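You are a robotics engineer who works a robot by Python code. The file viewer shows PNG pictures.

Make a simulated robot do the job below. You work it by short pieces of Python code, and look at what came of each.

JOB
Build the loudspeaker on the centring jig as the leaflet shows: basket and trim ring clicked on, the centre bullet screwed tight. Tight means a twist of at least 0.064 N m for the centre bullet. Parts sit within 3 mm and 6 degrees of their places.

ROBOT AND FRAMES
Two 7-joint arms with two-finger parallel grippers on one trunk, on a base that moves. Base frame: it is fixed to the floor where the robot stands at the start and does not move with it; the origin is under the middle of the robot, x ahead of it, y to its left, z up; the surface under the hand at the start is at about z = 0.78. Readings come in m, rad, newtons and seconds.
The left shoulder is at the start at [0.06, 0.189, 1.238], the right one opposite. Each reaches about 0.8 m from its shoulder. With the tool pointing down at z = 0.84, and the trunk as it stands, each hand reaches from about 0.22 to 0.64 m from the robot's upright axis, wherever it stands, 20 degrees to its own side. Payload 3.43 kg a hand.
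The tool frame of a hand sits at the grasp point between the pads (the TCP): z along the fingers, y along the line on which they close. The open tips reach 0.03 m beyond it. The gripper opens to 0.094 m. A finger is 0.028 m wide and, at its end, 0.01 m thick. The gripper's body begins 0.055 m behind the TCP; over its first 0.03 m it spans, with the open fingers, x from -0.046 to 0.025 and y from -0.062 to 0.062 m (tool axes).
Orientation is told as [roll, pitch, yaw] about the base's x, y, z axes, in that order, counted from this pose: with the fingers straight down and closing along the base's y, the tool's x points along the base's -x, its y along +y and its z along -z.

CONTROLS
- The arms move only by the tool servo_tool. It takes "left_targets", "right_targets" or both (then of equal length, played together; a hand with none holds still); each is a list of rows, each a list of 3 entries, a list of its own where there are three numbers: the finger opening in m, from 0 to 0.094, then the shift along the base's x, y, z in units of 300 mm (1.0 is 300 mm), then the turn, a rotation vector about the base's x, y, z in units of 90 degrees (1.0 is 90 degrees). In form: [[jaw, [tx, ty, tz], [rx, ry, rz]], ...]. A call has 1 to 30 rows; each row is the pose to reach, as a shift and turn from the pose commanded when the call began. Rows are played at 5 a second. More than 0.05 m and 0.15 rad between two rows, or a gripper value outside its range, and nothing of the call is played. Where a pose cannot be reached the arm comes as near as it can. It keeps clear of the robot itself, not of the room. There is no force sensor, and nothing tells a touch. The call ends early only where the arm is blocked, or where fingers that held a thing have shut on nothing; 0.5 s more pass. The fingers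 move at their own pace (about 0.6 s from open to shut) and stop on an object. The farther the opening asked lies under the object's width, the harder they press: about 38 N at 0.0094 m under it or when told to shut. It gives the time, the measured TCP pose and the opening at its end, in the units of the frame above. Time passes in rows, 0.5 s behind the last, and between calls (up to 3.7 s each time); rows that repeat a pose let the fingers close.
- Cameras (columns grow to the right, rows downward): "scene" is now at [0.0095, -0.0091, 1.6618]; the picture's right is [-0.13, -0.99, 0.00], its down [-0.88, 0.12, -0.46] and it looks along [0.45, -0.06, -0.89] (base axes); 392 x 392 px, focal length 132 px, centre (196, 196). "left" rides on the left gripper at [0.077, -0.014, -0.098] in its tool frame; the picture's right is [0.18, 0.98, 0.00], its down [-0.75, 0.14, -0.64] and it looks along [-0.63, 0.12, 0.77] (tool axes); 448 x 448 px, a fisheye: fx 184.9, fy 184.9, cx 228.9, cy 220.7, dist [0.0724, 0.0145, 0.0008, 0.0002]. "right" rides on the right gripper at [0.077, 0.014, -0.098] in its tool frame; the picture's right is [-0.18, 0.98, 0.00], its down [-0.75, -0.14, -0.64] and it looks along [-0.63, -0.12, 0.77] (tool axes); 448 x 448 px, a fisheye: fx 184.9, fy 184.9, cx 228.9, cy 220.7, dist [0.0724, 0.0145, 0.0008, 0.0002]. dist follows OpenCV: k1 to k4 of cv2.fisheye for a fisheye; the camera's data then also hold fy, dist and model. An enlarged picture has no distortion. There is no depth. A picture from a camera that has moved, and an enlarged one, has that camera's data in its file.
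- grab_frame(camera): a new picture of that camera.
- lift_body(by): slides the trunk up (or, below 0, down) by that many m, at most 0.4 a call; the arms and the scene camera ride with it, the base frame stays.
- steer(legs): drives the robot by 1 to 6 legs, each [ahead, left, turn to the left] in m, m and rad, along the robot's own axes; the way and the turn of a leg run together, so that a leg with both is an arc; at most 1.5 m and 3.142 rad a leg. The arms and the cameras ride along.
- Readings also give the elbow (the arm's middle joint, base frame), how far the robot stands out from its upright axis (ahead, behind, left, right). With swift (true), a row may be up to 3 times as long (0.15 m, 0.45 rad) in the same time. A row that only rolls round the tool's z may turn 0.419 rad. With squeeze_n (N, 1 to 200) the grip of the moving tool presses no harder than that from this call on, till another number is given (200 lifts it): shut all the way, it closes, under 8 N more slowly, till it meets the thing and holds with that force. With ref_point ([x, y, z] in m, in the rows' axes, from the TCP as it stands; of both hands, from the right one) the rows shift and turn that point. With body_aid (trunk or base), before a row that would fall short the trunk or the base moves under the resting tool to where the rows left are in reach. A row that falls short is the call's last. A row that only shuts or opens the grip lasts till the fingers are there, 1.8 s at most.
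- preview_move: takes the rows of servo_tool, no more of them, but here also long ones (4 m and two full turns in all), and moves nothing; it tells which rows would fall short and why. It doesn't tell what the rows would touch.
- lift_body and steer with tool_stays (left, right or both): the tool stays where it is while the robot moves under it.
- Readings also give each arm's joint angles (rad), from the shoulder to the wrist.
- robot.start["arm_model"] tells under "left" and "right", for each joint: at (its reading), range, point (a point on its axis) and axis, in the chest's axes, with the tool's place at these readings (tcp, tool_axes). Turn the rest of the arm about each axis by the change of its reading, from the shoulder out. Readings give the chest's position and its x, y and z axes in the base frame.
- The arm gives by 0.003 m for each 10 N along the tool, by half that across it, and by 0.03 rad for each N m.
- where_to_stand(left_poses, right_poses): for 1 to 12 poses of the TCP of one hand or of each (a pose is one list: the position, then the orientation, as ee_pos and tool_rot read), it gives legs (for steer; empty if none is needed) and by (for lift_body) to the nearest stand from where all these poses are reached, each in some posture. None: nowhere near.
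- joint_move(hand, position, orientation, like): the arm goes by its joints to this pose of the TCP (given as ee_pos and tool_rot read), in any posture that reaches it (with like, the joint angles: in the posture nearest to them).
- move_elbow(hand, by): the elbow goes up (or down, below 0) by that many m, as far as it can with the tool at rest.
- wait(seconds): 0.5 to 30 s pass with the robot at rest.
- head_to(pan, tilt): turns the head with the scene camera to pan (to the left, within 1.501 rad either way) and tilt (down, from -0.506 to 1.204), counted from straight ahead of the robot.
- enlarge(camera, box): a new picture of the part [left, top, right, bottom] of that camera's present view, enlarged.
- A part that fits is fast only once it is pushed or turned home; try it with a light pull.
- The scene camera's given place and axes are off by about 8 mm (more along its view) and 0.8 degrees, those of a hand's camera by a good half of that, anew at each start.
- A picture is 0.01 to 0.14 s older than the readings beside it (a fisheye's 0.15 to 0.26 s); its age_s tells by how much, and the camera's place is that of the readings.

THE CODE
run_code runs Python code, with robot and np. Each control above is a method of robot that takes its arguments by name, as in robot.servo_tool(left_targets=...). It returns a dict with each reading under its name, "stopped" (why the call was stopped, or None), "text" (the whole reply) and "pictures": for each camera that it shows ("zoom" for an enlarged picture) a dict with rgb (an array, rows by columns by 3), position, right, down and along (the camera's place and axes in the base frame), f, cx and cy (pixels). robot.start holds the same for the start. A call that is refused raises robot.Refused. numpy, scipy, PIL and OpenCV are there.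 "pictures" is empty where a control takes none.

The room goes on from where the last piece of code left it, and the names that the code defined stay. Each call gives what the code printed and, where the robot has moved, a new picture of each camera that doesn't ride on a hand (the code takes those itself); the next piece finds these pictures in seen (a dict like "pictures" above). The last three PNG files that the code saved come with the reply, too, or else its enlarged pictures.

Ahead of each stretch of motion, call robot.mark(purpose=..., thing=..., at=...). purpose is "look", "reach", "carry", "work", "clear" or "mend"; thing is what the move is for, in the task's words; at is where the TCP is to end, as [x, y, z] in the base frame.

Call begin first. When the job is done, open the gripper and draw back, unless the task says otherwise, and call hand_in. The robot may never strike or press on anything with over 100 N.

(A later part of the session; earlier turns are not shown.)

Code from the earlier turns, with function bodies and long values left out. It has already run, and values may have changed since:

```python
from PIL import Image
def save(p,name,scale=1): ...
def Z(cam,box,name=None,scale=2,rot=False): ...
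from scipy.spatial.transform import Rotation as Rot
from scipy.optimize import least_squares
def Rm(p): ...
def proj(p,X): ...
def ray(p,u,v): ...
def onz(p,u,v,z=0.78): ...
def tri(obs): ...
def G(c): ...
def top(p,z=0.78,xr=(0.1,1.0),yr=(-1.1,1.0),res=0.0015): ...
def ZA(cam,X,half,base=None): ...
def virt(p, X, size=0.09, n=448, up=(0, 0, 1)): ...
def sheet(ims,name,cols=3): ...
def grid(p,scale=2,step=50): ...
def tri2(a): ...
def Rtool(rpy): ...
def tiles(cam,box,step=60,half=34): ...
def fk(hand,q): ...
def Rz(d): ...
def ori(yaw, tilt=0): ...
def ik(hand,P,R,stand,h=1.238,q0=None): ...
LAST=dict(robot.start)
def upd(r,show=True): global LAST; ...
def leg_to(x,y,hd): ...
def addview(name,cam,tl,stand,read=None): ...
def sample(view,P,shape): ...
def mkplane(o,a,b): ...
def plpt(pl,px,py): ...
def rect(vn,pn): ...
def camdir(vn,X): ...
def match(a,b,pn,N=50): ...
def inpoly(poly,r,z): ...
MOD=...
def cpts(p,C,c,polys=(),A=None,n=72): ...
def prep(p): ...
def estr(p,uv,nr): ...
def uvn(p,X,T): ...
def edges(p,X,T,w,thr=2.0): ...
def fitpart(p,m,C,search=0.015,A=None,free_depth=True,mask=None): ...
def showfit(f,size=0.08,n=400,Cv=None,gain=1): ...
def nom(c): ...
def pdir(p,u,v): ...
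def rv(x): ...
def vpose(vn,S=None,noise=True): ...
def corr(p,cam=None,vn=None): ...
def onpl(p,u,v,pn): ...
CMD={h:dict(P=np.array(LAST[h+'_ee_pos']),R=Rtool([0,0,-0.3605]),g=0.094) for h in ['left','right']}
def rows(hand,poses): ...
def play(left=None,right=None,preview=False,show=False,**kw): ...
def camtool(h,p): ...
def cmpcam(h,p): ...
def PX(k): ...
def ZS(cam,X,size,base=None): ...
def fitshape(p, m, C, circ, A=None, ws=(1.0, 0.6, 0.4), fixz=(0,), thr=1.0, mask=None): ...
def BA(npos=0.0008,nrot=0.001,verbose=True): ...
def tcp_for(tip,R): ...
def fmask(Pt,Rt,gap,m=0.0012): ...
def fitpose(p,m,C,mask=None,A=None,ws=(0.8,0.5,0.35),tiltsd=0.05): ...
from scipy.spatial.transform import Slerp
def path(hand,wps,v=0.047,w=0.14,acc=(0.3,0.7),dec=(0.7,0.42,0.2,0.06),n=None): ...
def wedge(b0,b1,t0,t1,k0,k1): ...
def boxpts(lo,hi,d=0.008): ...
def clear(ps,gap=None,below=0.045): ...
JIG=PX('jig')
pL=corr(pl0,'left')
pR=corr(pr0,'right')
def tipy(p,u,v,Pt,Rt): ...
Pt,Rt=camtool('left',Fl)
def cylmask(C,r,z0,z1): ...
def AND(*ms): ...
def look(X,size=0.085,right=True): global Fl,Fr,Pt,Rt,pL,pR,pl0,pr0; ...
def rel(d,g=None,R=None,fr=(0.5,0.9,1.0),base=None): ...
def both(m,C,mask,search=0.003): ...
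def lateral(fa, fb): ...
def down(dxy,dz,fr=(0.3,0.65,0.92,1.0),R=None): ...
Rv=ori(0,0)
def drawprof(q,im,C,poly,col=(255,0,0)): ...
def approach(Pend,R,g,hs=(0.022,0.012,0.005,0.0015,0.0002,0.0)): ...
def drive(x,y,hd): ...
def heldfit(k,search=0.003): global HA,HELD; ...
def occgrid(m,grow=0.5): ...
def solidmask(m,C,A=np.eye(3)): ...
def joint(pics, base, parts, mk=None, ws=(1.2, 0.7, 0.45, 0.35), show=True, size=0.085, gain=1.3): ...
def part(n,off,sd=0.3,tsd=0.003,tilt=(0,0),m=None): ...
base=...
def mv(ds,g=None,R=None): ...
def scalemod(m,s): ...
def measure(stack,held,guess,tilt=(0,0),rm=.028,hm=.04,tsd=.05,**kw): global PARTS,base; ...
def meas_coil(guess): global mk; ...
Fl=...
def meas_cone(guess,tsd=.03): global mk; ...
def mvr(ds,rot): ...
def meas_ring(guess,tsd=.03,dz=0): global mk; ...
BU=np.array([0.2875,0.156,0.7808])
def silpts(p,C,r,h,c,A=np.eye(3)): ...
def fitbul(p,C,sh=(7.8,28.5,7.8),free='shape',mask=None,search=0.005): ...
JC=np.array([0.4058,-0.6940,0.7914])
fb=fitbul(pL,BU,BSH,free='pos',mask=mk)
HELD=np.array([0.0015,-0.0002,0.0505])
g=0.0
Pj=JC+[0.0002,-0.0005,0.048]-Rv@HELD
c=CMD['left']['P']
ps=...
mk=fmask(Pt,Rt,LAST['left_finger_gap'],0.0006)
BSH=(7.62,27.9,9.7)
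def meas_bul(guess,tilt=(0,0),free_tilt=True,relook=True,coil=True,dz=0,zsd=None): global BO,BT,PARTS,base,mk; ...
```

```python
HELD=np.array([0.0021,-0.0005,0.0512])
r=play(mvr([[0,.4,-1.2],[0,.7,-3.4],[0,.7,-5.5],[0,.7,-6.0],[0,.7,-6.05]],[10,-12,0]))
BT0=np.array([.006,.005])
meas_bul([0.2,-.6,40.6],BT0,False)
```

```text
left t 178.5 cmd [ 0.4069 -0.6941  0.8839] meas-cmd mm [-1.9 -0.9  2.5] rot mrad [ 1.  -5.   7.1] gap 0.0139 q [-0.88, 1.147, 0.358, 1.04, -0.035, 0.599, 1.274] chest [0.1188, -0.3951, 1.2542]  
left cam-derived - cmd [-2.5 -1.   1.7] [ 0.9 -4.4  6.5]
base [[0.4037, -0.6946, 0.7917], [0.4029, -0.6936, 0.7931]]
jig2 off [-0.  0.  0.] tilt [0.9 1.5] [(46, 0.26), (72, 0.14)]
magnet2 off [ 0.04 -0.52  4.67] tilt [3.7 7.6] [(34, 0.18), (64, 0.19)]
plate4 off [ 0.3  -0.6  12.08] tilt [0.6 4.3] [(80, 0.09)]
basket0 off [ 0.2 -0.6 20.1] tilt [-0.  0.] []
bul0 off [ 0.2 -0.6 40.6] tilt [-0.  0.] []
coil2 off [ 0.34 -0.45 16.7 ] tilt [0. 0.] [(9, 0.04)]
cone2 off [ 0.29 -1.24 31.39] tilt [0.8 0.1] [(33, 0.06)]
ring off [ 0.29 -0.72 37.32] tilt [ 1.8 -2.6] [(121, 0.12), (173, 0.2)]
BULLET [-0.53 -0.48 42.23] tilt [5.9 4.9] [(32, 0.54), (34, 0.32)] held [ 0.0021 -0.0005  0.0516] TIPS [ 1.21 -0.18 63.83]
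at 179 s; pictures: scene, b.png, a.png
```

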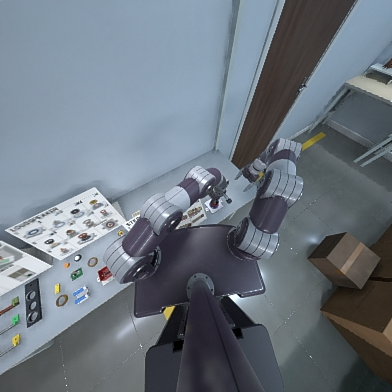

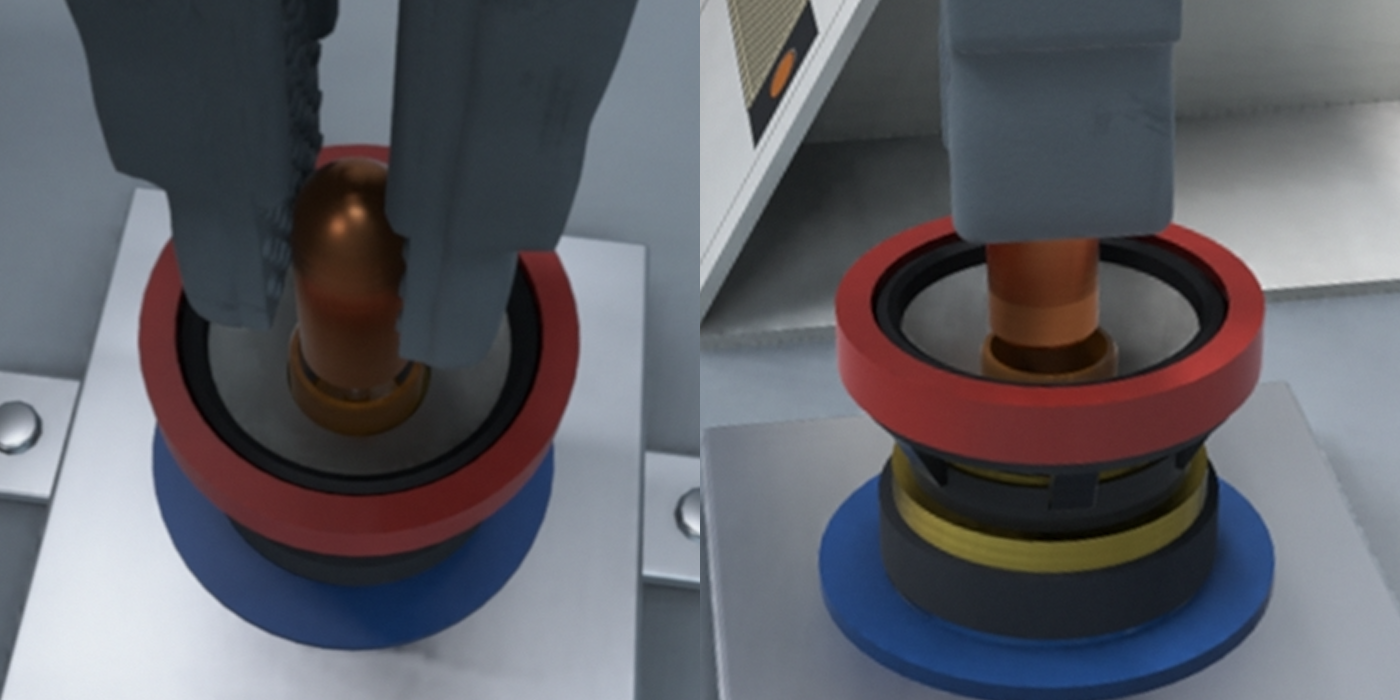

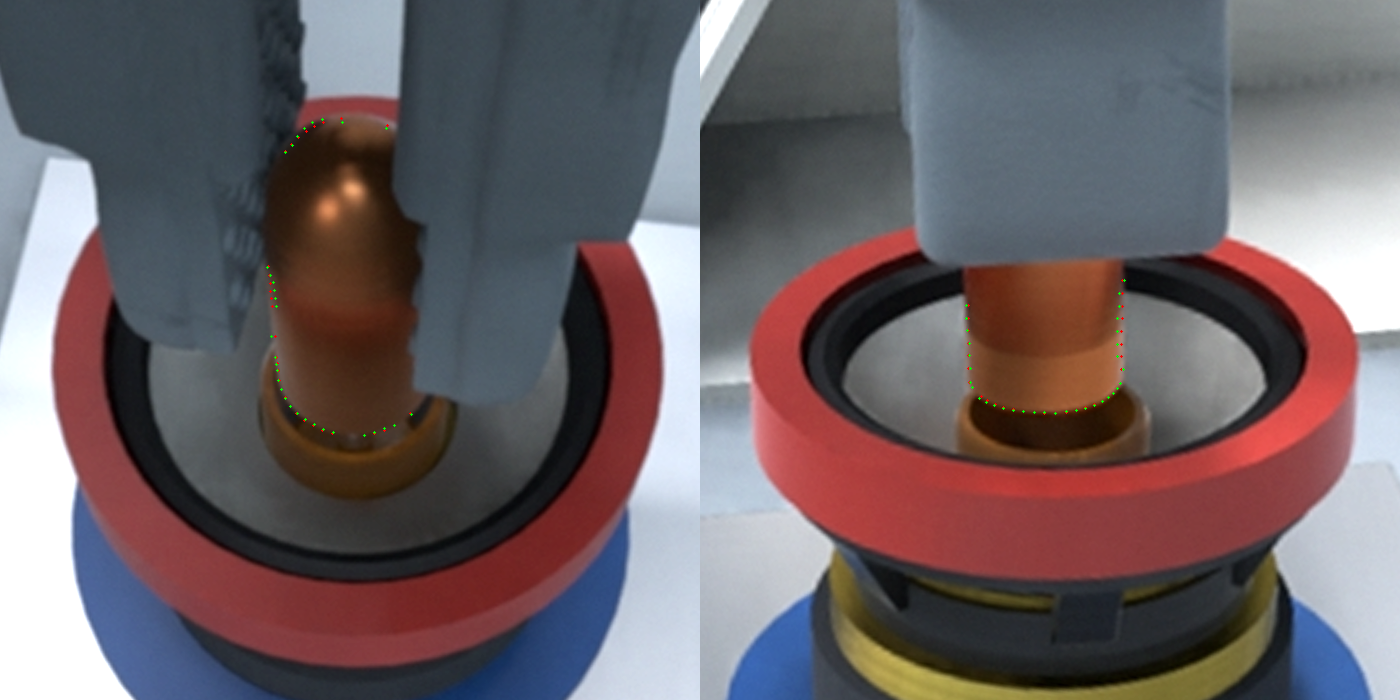

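```python
r=play(mv([[.6,0,-.8],[.65,0,-2.3],[.65,0,-4],[.65,0,-5.6],[.65,0,-6.5]]))
meas_bul([0.2,-.5,35.6],BT0,False,coil=False)
tip=(Pt+Rt@[0,0,.03]-base[0])*1000
if tip[2]-21.4<37.3:
    bx=(Pt+Rt@HELD-base[0])*1000; d=np.clip(np.array([0.1,-.3])-bx[:2],-.6,.6)*.7; dz=27.3-bx[2]; print(bx,d,dz)
    r=play(mv([[d[0],d[1],dz*a] for a in (.2,.5,.8,.97,1)]))
    meas_bul([0.1,-.3,27.3],BT0,False,coil=False); print((Pt+Rt@HELD-base[0])*1000)
```

```text
left t 179.8 cmd [ 0.4075 -0.6941  0.8774] meas-cmd mm [-1.4 -0.9  2.2] rot mrad [ 1.  -5.   7.1] gap 0.0139 q [-0.878, 1.168, 0.356, 1.025, -0.035, 0.595, 1.271] chest [0.1188, -0.3951, 1.2542]  
left cam-derived - cmd [-2.4 -0.3  1.3] [-0.2 -5.2  6.9]
base [[0.4033, -0.6943, 0.7917], [0.4029, -0.6936, 0.7932]]
jig2 off [-0.  0.  0.] tilt [0.8 1.6] [(46, 0.29), (72, 0.14)]
magnet2 off [ 0.05 -0.53  4.68] tilt [2.6 7.4] [(35, 0.22), (64, 0.19)]
plate4 off [ 0.28 -0.6  12.07] tilt [0.6 4.5] [(80, 0.11)]
basket0 off [ 0.2 -0.6 20.1] tilt [ 0. -0.] []
bul0 off [ 0.2 -0.5 35.6] tilt [ 0. -0.] []
coil2 off [ 0.2 -0.5 16.7] tilt [ 0. -0.] []
cone2 off [ 0.3  -1.22 31.39] tilt [ 0.1 -0. ] [(18, 0.07)]
ring off [ 0.27 -0.65 37.25] tilt [ 2.  -2.1] [(122, 0.13), (173, 0.2)]
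BULLET [ 0.75  0.25 35.99] tilt [6. 5.] [(21, 0.26), (6, 0.26)] held [ 0.002  -0.0002  0.051 ] TIPS [ 2.35  0.23 57.01]
[ 0.6165 -0.0766 35.7725] [-0.3616 -0.1564] -8.472468138920878
left t 180.9 cmd [ 0.4072 -0.6943  0.8689] meas-cmd mm [-2.8 -0.7  2. ] rot mrad [ 1.  -5.   7.1] gap 0.0139 q [-0.876, 1.194, 0.354, 1.009, -0.035, 0.588, 1.271] chest [0.1187, -0.3951, 1.2542]  
left cam-derived - cmd [-2.   0.7  0.9] [ 0.6 -5.7  6.7]
base [[0.4034, -0.694, 0.7919], [0.4029, -0.6936, 0.7933]]
jig2 off [-0.  0.  0.] tilt [0.9 1.5] [(46, 0.36), (72, 0.14)]
magnet2 off [ 0.03 -0.54  4.68] tilt [3.1 7.6] [(37, 0.19), (63, 0.18)]
plate4 off [ 0.28 -0.6  12.06] tilt [0.5 4.7] [(80, 0.11)]
basket0 off [ 0.2 -0.6 20.1] tilt [ 0. -0.] []
bul0 off [ 0.1 -0.3 27.3] tilt [ 0. -0.] []
coil2 off [ 0.2 -0.5 16.7] tilt [ 0. -0.] []
cone2 off [ 0.38 -1.   31.37] tilt [-0.6  0.2] [(8, 0.17), (17, 0.06)]
ring off [ 0.25 -0.68 37.27] tilt [ 1.  -1.8] [(123, 0.13), (172, 0.2)]
BULLET [-1.19  0.26 29.95] tilt [6. 5.] [(21, 0.32)] held [ 0.0038 -0.0007  0.0479] TIPS [ 2.32  0.78 47.89]
[ 0.5997  0.4975 26.6545]
at 181 s; pictures: scene, b.png, a.png
```

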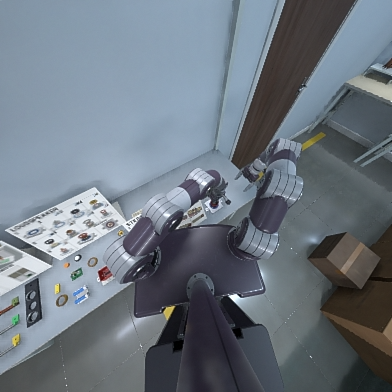

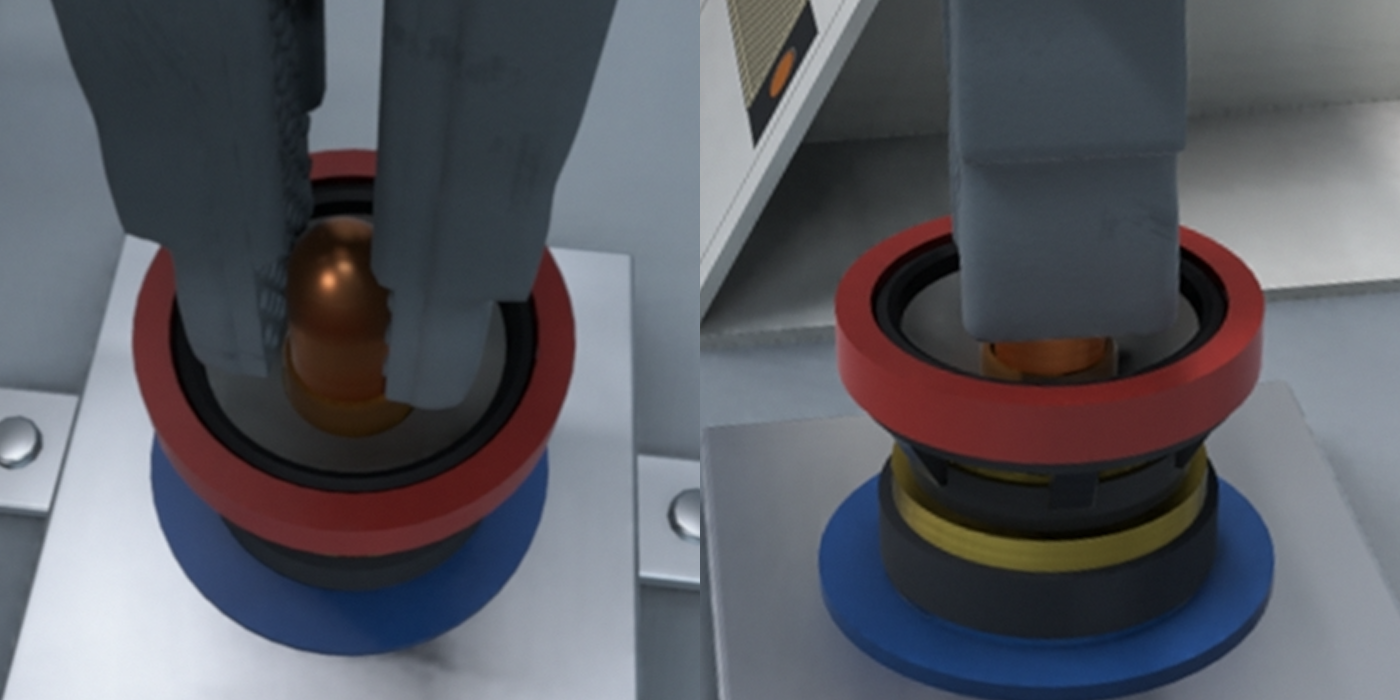

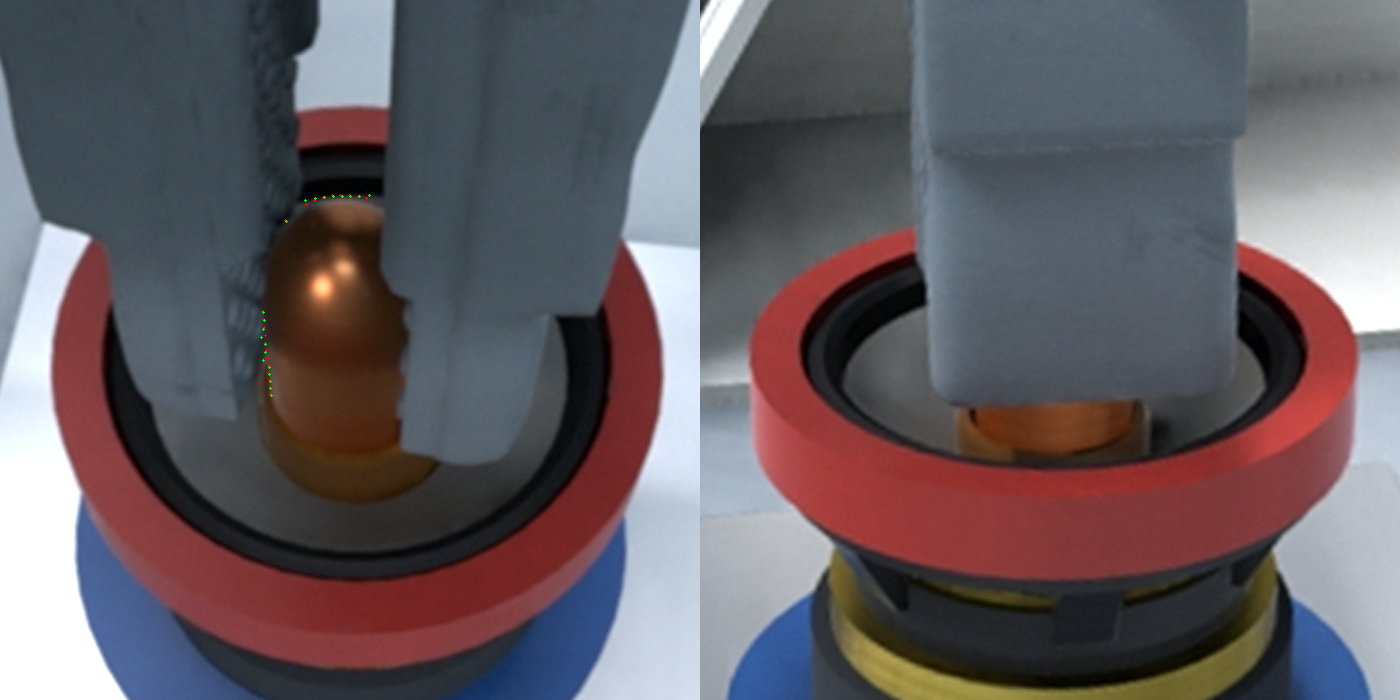

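```python
import inspect
meas_bul([0.6,0.5,26.7],coil=False,free_tilt=False)
print((Pt+Rt@HELD-base[0])*1000)
print(LAST['text'])
```

```text
left cam-derived - cmd [-2.   0.7  0.9] [ 0.6 -5.7  6.7]
base [[0.4034, -0.694, 0.7919], [0.4029, -0.6936, 0.7933]]
jig2 off [-0.  0.  0.] tilt [0.9 1.5] [(46, 0.35), (72, 0.16)]
magnet2 off [ 0.03 -0.53  4.69] tilt [2.6 7.1] [(37, 0.19), (63, 0.19)]
plate4 off [ 0.28 -0.6  12.06] tilt [0.4 4.6] [(80, 0.11)]
basket0 off [ 0.2 -0.6 20.1] tilt [0. 0.] []
bul0 off [ 0.6  0.5 26.7] tilt [ 0. -0.] []
coil2 off [ 0.2 -0.5 16.7] tilt [-0. -0.] []
cone2 off [ 0.34 -1.1  31.39] tilt [-0.3  0.1] [(3, 0.24), (17, 0.03)]
ring off [ 0.25 -0.67 37.26] tilt [ 1.  -1.7] [(123, 0.14), (172, 0.2)]
BULLET [-0.18  0.62 28.8 ] tilt [-0.  0.] [(14, 0.31)] held [ 0.0028 -0.0004  0.049 ] TIPS [ 2.32  0.79 47.89]
[ 0.5978  0.5036 26.6549]
time: 180.9
left_ee_pos: [0.4044, -0.695, 0.8709]
left_tool_rot: [0.011, -0.017, 0.007]
left_finger_gap: 0.0139
left_joint angles: [-0.876, 1.194, 0.354, 1.009, -0.035, 0.588, 1.271]
left_elbow: [0.3409, -0.5254, 1.2829]
right_ee_pos: [0.4002, -0.8977, 0.9392]
right_tool_rot: [-0.001, -0.386, 1.487]
right_finger_gap: 0.094
right_joint angles: [0.574, 0.958, 0.494, 1.068, 0.314, 0.939, -2.644]
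right_elbow: [0.2844, -0.8221, 1.3342]
left joints allow a turn about the tool's z of: [4.189, -1.745]
trunk travel left (down, up): [-0.824, 0.166]
robot x, y, heading: [0.1156, -0.3919, -0.357]
stands out: [0.517, 0.239, 0.279, 0.513]
chest position: [0.1187, -0.3951, 1.2542]
chest axes: [[0.9371, -0.3491, -0.0018], [0.3491, 0.9371, 0.0021], [0.001, -0.0026, 1.0]]
head pan, tilt: [-0.134, 1.094]
at 181 s; pictures: b.png, a.png
```

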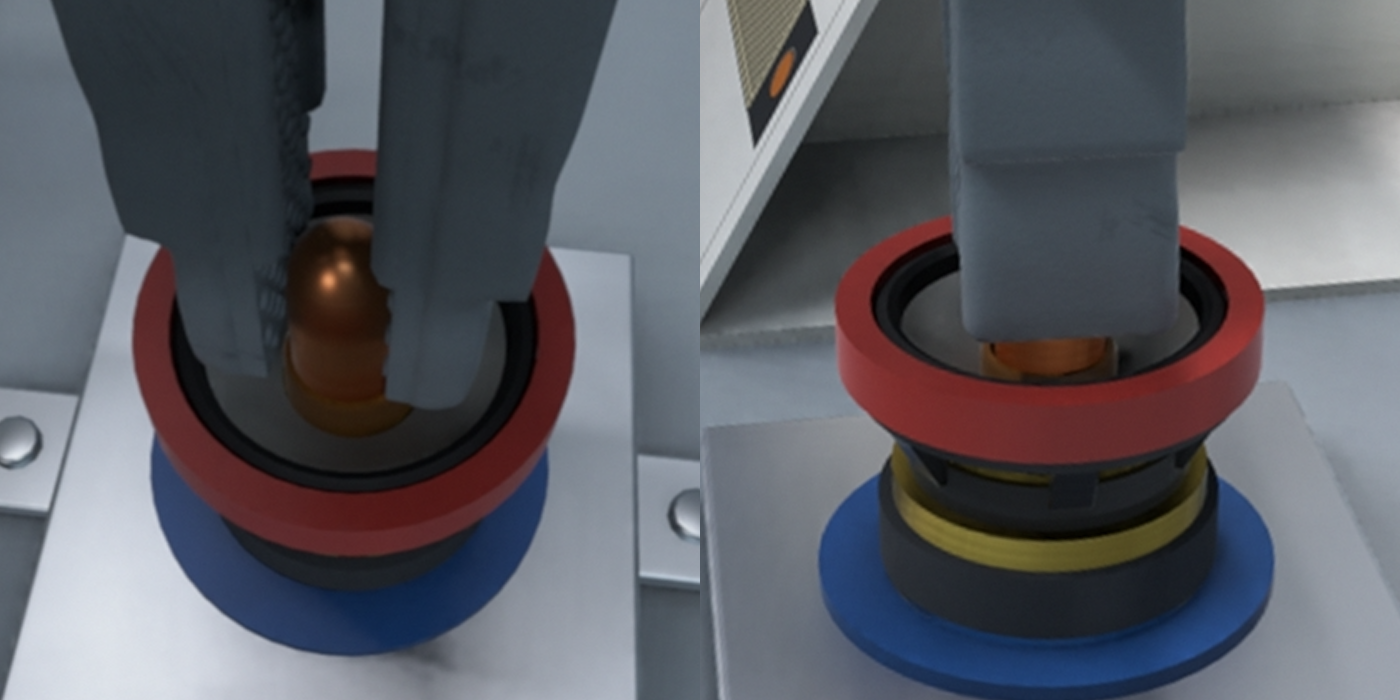

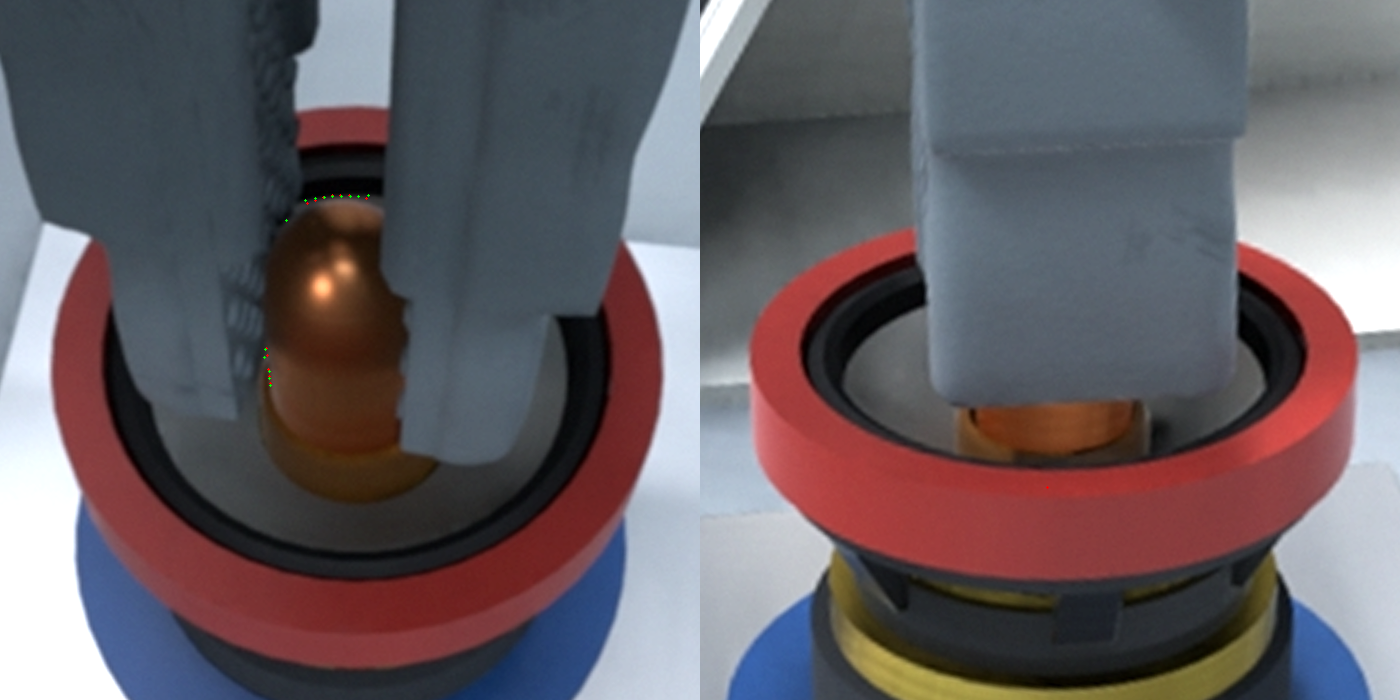

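```python
robot.mark(purpose='carry',thing='centre bullet',at=(CMD['left']['P']+[-.0003,-.0005,-.003]).tolist())
play(mv([[-.2,-.4,-.4],[-.3,-.5,-1.3],[-.3,-.5,-2.2],[-.3,-.5,-2.8],[-.3,-.5,-3.0]]))
def st(size=0.10):
    global mk,base,PARTS
    look(JIG+[0,0,.036],size)
    mk=AND(fmask(Pt,Rt,LAST['left_finger_gap'],0.0012),cylmask(JIG,.01,.035,.09))
    fr=both(MOD['ring'],JIG+[0,0,.037],AND(mk,cylmask(JIG,.01,.02,.09)),0.005); b0=[f['C']-np.array([.25,-.7,37.4])*.001 for f in fr]
    P_=[part('jig2',[0,0,0],.01,.002),part('magnet2',[0.0,-.55,4.83],[.6,.6,.6],.01),part('plate4',[.25,-.6,12.15],[.8,.05,1],.01),part('basket0',[.2,-.6,20.1],.1),part('cone2',[.4,-.8,31.4],[1,1,.3],.003),part('ring',[.25,-.7,37.4],[1,1,1],.02)]
    base,PARTS=joint([pL,pR],b0,P_,mk,ws=(1.5,1.1,.7,.45,.35),show=False)
    print('TIPS',((Pt+Rt@[0,0,.03]-base[0])*1000).round(2),'HELDpt',((Pt+Rt@HELD-base[0])*1000).round(2),'cmd-based tips',((CMD['left']['P']+CMD['left']['R']@[0,0,.03]-JC)*1000).round(2))
st()
```

```text
left t 182.0 cmd [ 0.4069 -0.6948  0.8659] meas-cmd mm [-2.2 -0.6  2.2] rot mrad [ 1.  -3.   7.1] gap 0.0139 q [-0.88, 1.204, 0.349, 0.998, -0.033, 0.593, 1.271] chest [0.1188, -0.3949, 1.2542]  
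left cam-derived - cmd [-2.6 -0.1  3.4] [ 1.4 -2.3  7.7]
base [[0.4033, -0.6944, 0.7942], [0.4029, -0.6939, 0.7934]]
jig2 off [0. 0. 0.] tilt [0.6 2.1] [(45, 0.33), (72, 0.14)]
magnet2 off [-0.11 -0.79  4.77] tilt [-0.8  9.7] [(37, 0.12), (65, 0.13)]
plate4 off [-0.01 -0.6  11.93] tilt [-1.9  6.6] [(80, 0.09)]
basket0 off [ 0.2 -0.6 20.1] tilt [-0. -0.] []
cone2 off [-0.13 -1.25 31.29] tilt [0. 0.] [(16, 0.03)]
ring off [-0.1  -0.69 37.15] tilt [-1.6 -0.4] [(102, 0.17), (164, 0.25)]
TIPS [ 1.37 -0.12 45.03] HELDpt [-0.43 -0.39 23.8 ] cmd-based tips [ 1.43 -0.47 44.51]
at 182 s; pictures: scene, a.png
```

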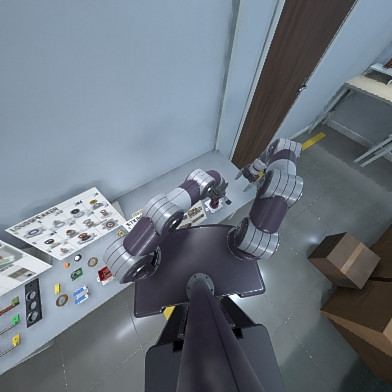

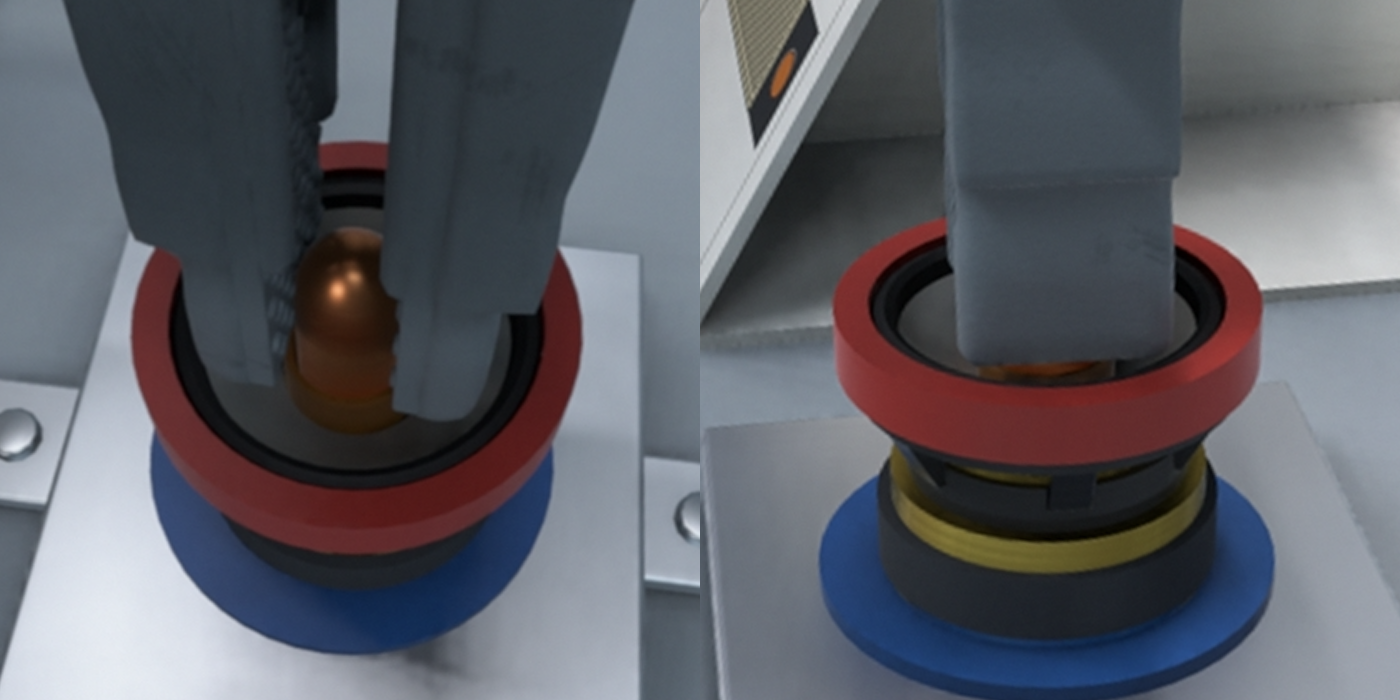

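```python
def toolpic():
    # fixed box in left camera around the bullet
    return robot.enlarge(camera='left',box=TBOX)['pictures']['zoom']
uv=proj(Fl,Pt+Rt@[0.002,0,0.024]) if 'dist' not in Fl else None
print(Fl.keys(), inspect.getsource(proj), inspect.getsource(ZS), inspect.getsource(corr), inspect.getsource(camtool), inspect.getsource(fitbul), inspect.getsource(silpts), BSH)
```

```text
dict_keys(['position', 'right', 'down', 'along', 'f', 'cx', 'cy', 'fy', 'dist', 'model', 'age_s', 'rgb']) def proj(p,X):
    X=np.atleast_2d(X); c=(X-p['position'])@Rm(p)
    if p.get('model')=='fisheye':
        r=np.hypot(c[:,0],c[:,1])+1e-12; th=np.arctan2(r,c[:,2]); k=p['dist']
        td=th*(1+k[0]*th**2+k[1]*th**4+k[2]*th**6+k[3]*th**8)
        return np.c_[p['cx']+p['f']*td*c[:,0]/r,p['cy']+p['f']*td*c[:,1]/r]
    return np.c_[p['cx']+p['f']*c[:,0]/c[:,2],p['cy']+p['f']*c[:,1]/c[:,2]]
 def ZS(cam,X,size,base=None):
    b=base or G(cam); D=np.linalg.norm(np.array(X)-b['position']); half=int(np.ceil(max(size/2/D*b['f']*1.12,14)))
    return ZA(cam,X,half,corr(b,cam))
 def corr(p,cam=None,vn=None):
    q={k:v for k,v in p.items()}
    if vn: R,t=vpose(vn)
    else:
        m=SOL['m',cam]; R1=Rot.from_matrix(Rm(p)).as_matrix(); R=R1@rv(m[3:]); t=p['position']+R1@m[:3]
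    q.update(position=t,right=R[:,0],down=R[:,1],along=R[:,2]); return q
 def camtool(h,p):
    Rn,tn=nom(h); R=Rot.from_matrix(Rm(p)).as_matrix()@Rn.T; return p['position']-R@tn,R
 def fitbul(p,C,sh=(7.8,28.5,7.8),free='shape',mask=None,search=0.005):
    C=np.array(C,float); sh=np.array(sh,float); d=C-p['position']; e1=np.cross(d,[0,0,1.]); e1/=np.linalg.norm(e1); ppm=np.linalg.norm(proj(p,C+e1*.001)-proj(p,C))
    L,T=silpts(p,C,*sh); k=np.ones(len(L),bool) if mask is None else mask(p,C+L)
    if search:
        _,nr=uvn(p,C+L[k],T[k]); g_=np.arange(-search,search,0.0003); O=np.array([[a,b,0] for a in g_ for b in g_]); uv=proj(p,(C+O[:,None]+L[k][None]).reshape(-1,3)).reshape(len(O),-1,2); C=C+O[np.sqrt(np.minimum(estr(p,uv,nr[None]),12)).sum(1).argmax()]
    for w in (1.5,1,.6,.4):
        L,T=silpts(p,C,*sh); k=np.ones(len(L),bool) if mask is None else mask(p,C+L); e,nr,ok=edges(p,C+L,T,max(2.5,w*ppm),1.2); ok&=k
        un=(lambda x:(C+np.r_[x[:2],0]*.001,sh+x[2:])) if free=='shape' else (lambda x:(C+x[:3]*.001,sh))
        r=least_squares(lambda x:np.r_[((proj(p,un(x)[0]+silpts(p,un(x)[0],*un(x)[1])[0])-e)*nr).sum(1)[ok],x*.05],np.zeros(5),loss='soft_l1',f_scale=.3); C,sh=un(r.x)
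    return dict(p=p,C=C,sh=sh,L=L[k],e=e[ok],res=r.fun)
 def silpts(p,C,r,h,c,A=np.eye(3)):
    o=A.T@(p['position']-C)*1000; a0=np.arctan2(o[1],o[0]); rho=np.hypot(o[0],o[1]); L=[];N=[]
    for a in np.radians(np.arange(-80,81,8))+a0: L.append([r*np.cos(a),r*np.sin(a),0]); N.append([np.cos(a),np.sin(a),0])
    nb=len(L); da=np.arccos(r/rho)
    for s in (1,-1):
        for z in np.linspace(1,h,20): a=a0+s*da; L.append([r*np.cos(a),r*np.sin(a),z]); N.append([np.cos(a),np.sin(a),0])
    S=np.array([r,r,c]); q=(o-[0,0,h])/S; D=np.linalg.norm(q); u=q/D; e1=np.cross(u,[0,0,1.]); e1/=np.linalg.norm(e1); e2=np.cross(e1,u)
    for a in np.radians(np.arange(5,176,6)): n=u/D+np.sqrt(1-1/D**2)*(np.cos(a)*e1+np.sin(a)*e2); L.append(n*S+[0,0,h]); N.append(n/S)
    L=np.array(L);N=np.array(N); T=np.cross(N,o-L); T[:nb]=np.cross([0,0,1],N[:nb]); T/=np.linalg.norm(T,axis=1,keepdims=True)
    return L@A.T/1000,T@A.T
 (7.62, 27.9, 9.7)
at 182 s; pictures: none, as the robot has not moved
```

```python
uv=proj(corr(Fl,'left'),Pt+Rt@[0.002,0,0.026])[0]
TBOX=[int(uv[0]-24),int(uv[1]-24),int(uv[0]+24),int(uv[1]+24)]
print(TBOX)
TP=[toolpic()]
play(mv([[.2,0,-.4],[.3,0,-.9],[.3,0,-1.15],[.3,0,-1.2]]))
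st()
TP.append(toolpic())
sheet([TP[0]['rgb'],TP[1]['rgb']],'b.png',2)
```

```text
[204, 171, 252, 219]
left t 182.9 cmd [ 0.4072 -0.6948  0.8647] meas-cmd mm [-2.4 -0.7  3.3] rot mrad [ 1.  -3.   7.1] gap 0.0139 q [-0.878, 1.206, 0.349, 0.997, -0.033, 0.593, 1.271] chest [0.1187, -0.3948, 1.2542]  
left cam-derived - cmd [-2.8 -0.2  4.6] [ 1.4 -2.1  7.7]
base [[0.4032, -0.6943, 0.7944], [0.4028, -0.6937, 0.7931]]
jig2 off [0. 0. 0.] tilt [0.9 1.9] [(46, 0.22), (72, 0.11)]
magnet2 off [-0.14 -0.81  4.69] tilt [ 3.9 11.4] [(38, 0.18), (65, 0.17)]
plate4 off [ 0.09 -0.6  11.87] tilt [-1.1  6.1] [(68, 0.1)]
basket0 off [ 0.2 -0.6 20.1] tilt [ 0. -0.] []
cone2 off [-0.01 -1.18 31.33] tilt [-0.1  0. ] [(16, 0.03)]
ring off [ 0.02 -0.87 37.27] tilt [ 0.2 -3.2] [(101, 0.14), (164, 0.2)]
TIPS [ 1.59 -0.34 44.92] HELDpt [-0.21 -0.61 23.68] cmd-based tips [ 1.73 -0.47 43.31]
at 183 s; pictures: scene, a.png, b.png
```

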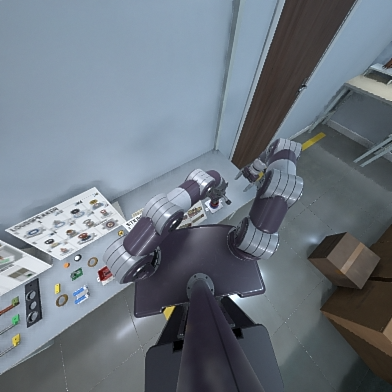

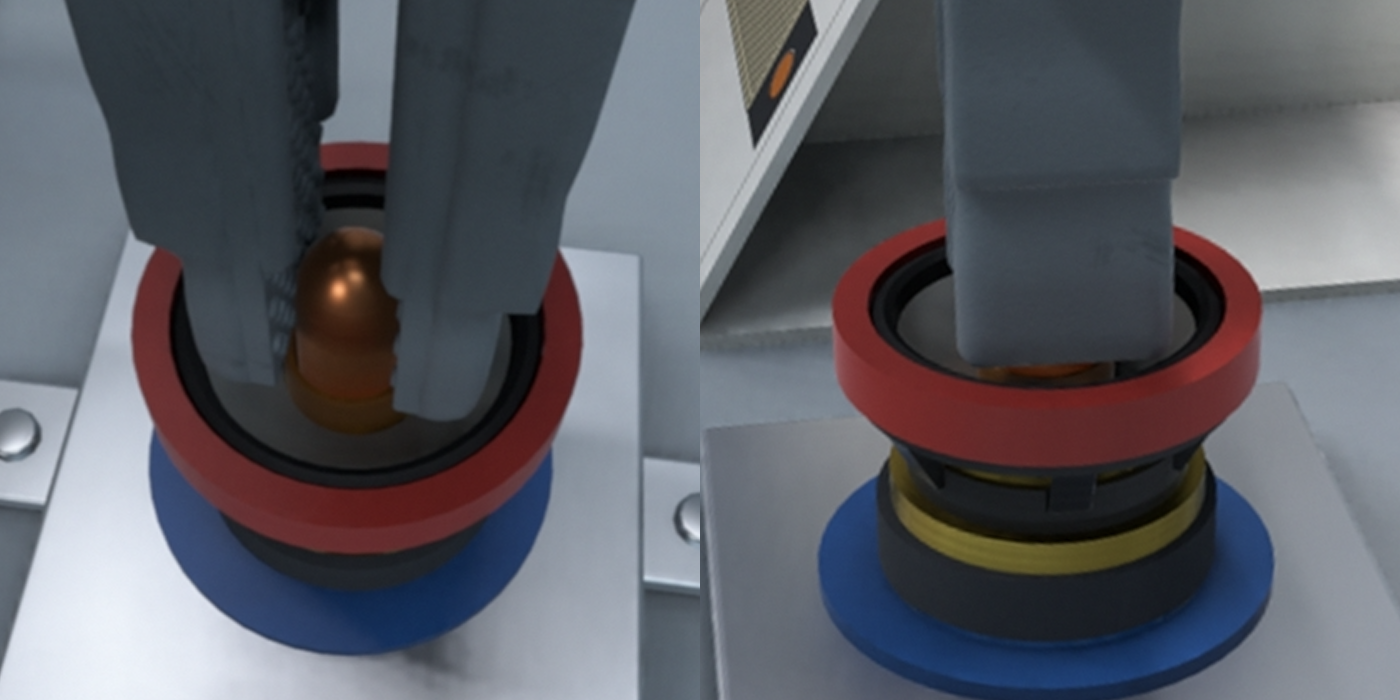

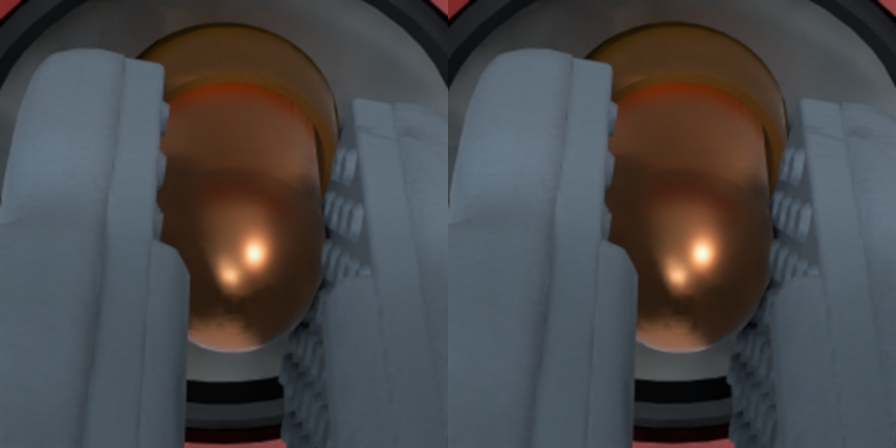

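```python
def prof(total,step,acc=(0.3,0.7),dec=(0.7,0.35,0.08)):
    k=max(0,int(np.ceil(abs(total)/step-sum(acc)-sum(dec)))); s=np.r_[acc,np.ones(k),dec]; return np.cumsum(s)/s.sum()
def turn(deg,dz=0,step=0.14,g=None,piv=None):
    c=CMD['left']; piv=HELD if piv is None else piv; A=c['P']+c['R']@piv; out=[]
    for a in prof(np.radians(deg),step):
        R=Rz(deg*a)@c['R']; out.append((A-R@piv+[0,0,dz*a*.001],R,c['g'] if g is None else g))
    return out
ps=turn(-85,-0.4)
clear(ps,0.014,0); play(ps,preview=True)
clear(turn(-110,-0.4),0.014,0)
```

```text
14 rows; clearance mm [45 45 44 41 41 43 46 51 56 48 38 29 26 25]
every row is in reach
17 rows; clearance mm [45 45 43 41 41 43 47 51 57 47 35 23 11  3  2  3  4]
at 183 s; pictures: scene
```

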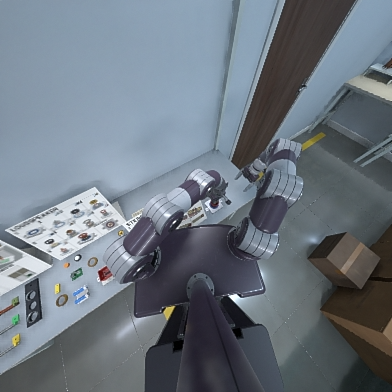

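```python
robot.mark(purpose='work',thing='centre bullet',at=ps[-1][0].tolist())
play(ps)
st()
TP.append(toolpic())
sheet([TP[-2]['rgb'],TP[-1]['rgb']],'b.png',2)
```

```text
left t 185.9 cmd [ 0.4058 -0.6962  0.8643] meas-cmd mm [-2.9 -0.6  3.3] rot mrad [-4.3  3.6  8.5] gap 0.0139 q [-0.874, 1.196, 0.358, 1.012, -0.005, 0.559, -0.239] chest [0.1181, -0.3943, 1.2552]  
left cam-derived - cmd [-2.3 -0.2  3.8] [-3.   3.6  8.7]
base [[0.4033, -0.6945, 0.7935], [0.4026, -0.6937, 0.7933]]
jig2 off [-0. -0.  0.] tilt [0.7 3.5] [(48, 0.1), (73, 0.15)]
magnet2 off [ 0.09 -0.32  4.05] tilt [ 6.4 20.9] [(39, 0.25), (65, 0.22)]
plate4 off [ 0.36 -0.6  11.81] tilt [1.2 3.5] [(80, 0.1)]
basket0 off [ 0.2 -0.6 20.1] tilt [ 0. -0.] []
cone2 off [ 0.46 -0.84 31.39] tilt [-0.  0.] [(2, 0.03)]
ring off [ 0.37 -0.62 37.11] tilt [  3.1 -11.7] [(102, 0.09), (130, 0.23)]
TIPS [ 0.41 -2.38 44.66] HELDpt [-0.13 -0.64 23.43] cmd-based tips [ 0.34 -2.57 42.91]
at 186 s; pictures: scene, a.png, b.png
```

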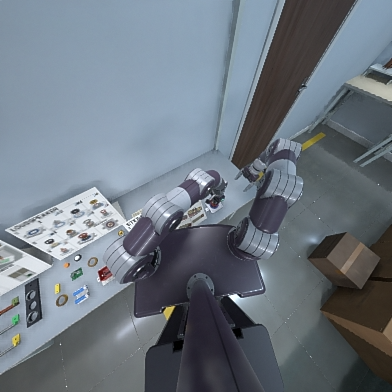

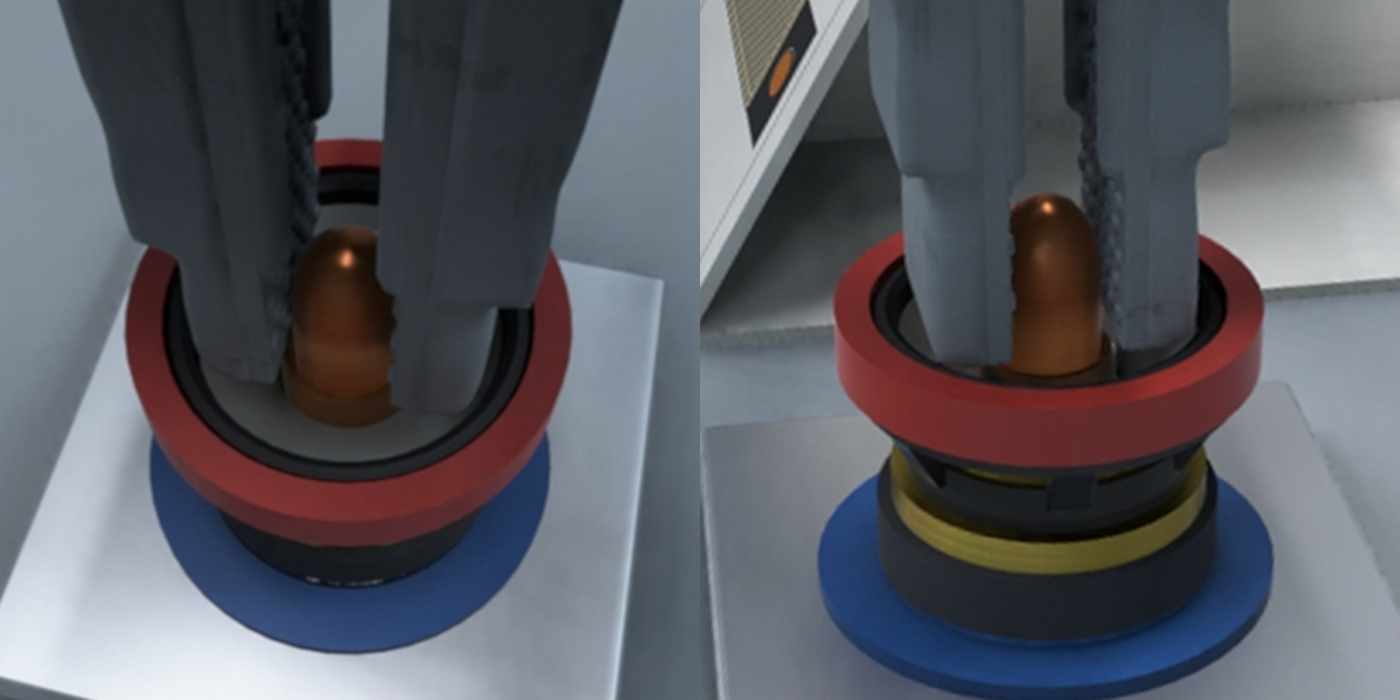

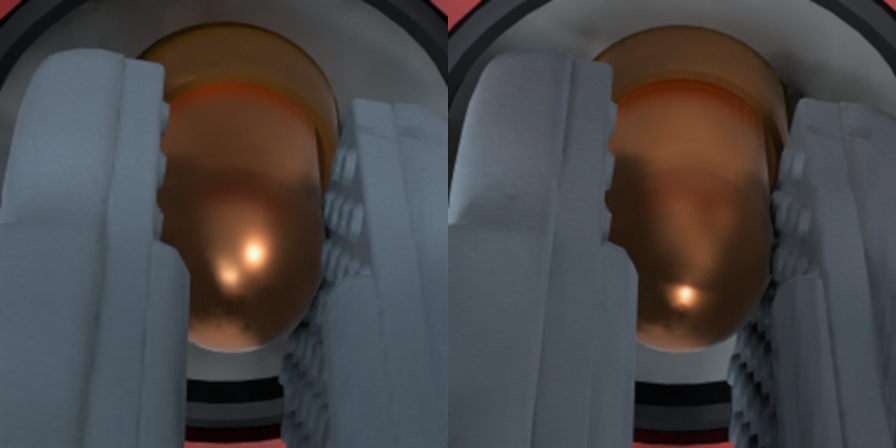

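```python
BR=np.array([0.40275,-0.6937,0.7933])
def dome(z0,n=2,show=True):
    res=[]
    for _ in range(n):
        p=corr(ZS('right',JIG+[0,0,.045],0.07),'right'); C=BR+np.array([0.1,-0.4,z0])*.001
        d=C-p['position']; e1=np.cross(d,[0,0,1.]); e1/=np.linalg.norm(e1); ppm=np.linalg.norm(proj(p,C+e1*.001)-proj(p,C))
        for w in (1.5,1,.6,.4):
            L,T=silpts(p,C,*BSH); k=(L[:,2]>0.030)&(abs(L[:,0])<0.0045)
            e,nr,ok=edges(p,C+L,T,max(2.5,w*ppm),1.2); ok&=k
            r=least_squares(lambda x:((proj(p,C+np.array([x[0],0,x[1]])*.001+L)-e)*nr).sum(1)[ok],np.zeros(2),loss='soft_l1',f_scale=.3); C=C+np.array([r.x[0],0,r.x[1]])*.001
        res.append((C-BR)*1000)
    print('dome-> bullet bottom',np.round(res,2).tolist(),ok.sum(),np.abs(r.fun).mean().round(2))
    global DP
    DP=p
    if show: sheet([showfit(dict(p=p,C=C,L=L[ok],e=e[ok]),0.04,700,C+[0,0,.028],1.4)],'c.png',1)
    return np.mean(res,0)
ZB=[dome(23.5)]
REFA=pR
print(pR['position'],pR['along'])
```

```text
dome-> bullet bottom [[0.25, -0.4, 23.81], [0.25, -0.4, 23.81]] 12 0.23
[ 0.3787 -1.004   1.004 ] [ 0.1818  0.862  -0.4732]
at 186 s; pictures: c.png
```

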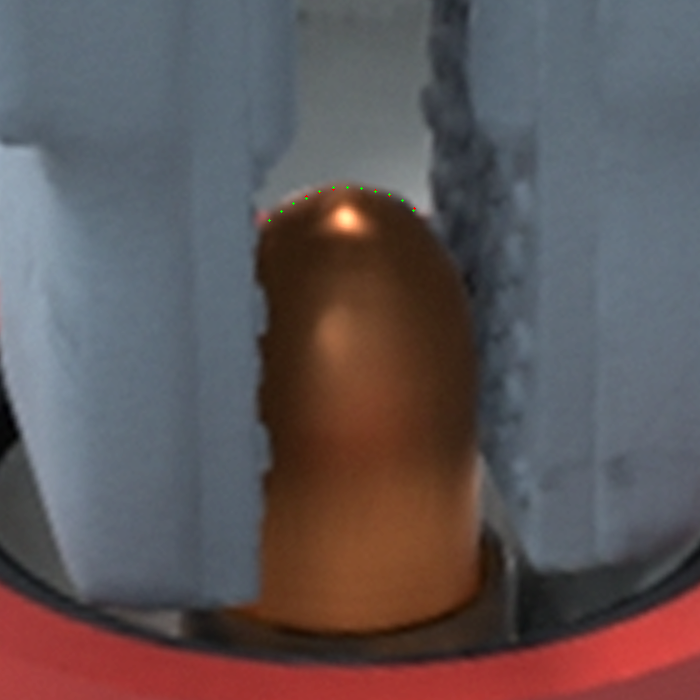

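```python
c=CMD['left']; AX=(c['P']+c['R']@HELD)[:2].copy(); print(AX, (AX-JC[:2])*1000)
def PZ(tz): return np.r_[AX,JC[2]+.03+(tz-0.4)*.001]   # TCP command for free fingertips at tz mm above the jig
GO=0.019
P1=c['P']+[0,0,.0014]; P2=PZ(46.0)
Rm_=Slerp([0,1],Rot.from_matrix([c['R'],ori(-77)]))
ps=[(c['P']+[0,0,.0009],c['R'],0.0),(P1,c['R'],0.0),(P1,c['R'],GO),(P1*.4+P2*.6,Rm_(.35).as_matrix(),GO),(P2,ori(-77),GO)]
ps+=[(P2,ori(-77+172*a),GO) for a in prof(np.radians(172),0.40,acc=(0.45,0.75))]
clear(ps,0.014,0); r=play(ps,preview=True)
if 'every row' in r['text']:
    robot.mark(purpose='work',thing='centre bullet',at=P2.tolist())
    play(ps); st(); ZB.append(dome(23.8,1))
```

```text
[ 0.4057 -0.6948] [-0.1116 -0.7564]
16 rows; clearance mm [25 25 25 30 38 51 49 40 45 40 29 39 54 57 56 55]
left hand would fall short: row 16 (row 16: joint 7 at its end (1 is at the shoulder); short by 0.001 m and 0.349 rad; another posture of the arm reaches the last pose; with body_aid the robot looks for a place from which the rows are in reach)
at 186 s; pictures: scene
```

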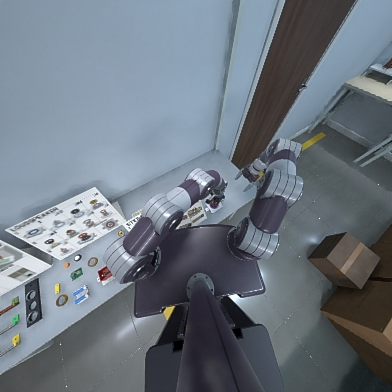

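```python
am=robot.start['arm_model']['left']
print(am if not isinstance(am,dict) else {k:v for k,v in am.items()})
print([l for l in LAST['text'].split('\n') if 'allow' in l])
for Y in (95,92,90,85,80,75):
    pp=ps[:5]+[(P2,ori(-77+(Y+77)*a),GO) for a in prof(np.radians(Y+77),0.40,acc=(0.45,0.75))]
    print(Y,end=' '); play(pp,preview=True)
pp=ps[:5]+[(P2,ori(-77+(95+77)*a),GO) for a in prof(np.radians(172),0.14)]
print(len(pp)); play(pp,preview=True)
```

```text
{'at': [-0.15045, 0.19426, 0.29304, 1.97501, 0.0, 0.67928, 0.15027], 'range': [[-2.25147, 2.25147], [-0.31416, 2.70526], [-0.45379, 1.65806], [0.03491, 2.56563], [-2.86234, 2.86234], [-2.00713, 0.95993], [-3.00197, 3.00197]], 'point': [[0.0588, 0.1888, -0.0995], [0.0587, 0.1888, 0.0005], [0.0888, 0.1842, 0.1563], [0.1925, 0.1685, 0.2804], [0.273, 0.1563, 0.235], [0.3874, 0.139, 0.092], [0.3874, 0.139, 0.022]], 'axis': [[-0.0011, 0.0, 1.0], [0.1498, 0.9887, 0.0002], [0.1498, 0.9887, 0.0002], [0.1498, 0.9887, 0.0002], [-0.622, 0.0941, 0.7774], [0.1498, 0.9887, 0.0002], [-0.001, 0.0, 1.0]], 'slides': [False, False, False, False, False, False, False], 'tcp': [0.3876, 0.139, -0.113], 'tool_axes': [[-1.0, 0.0001, -0.001], [0.0001, 1.0, 0.0], [0.001, 0.0, -1.0]]}
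["left joints allow a turn about the tool's z of: [2.793, -3.142]"]
95 left hand would fall short: row 16 (row 16: joint 7 at its end (1 is at the shoulder); short by 0.001 m and 0.349 rad; another posture of the arm reaches the last pose; with body_aid the robot looks for a place from which the rows are in reach)
92 every row is in reach
90 every row is in reach
85 every row is in reach
80 every row is in reach
75 every row is in reach
30
left hand would fall short: row 30 (row 30: joint 7 at its end (1 is at the shoulder); short by 0.001 m and 0.349 rad; another posture of the arm reaches the last pose; with body_aid the robot looks for a place from which the rows are in reach)
at 186 s; pictures: scene
```

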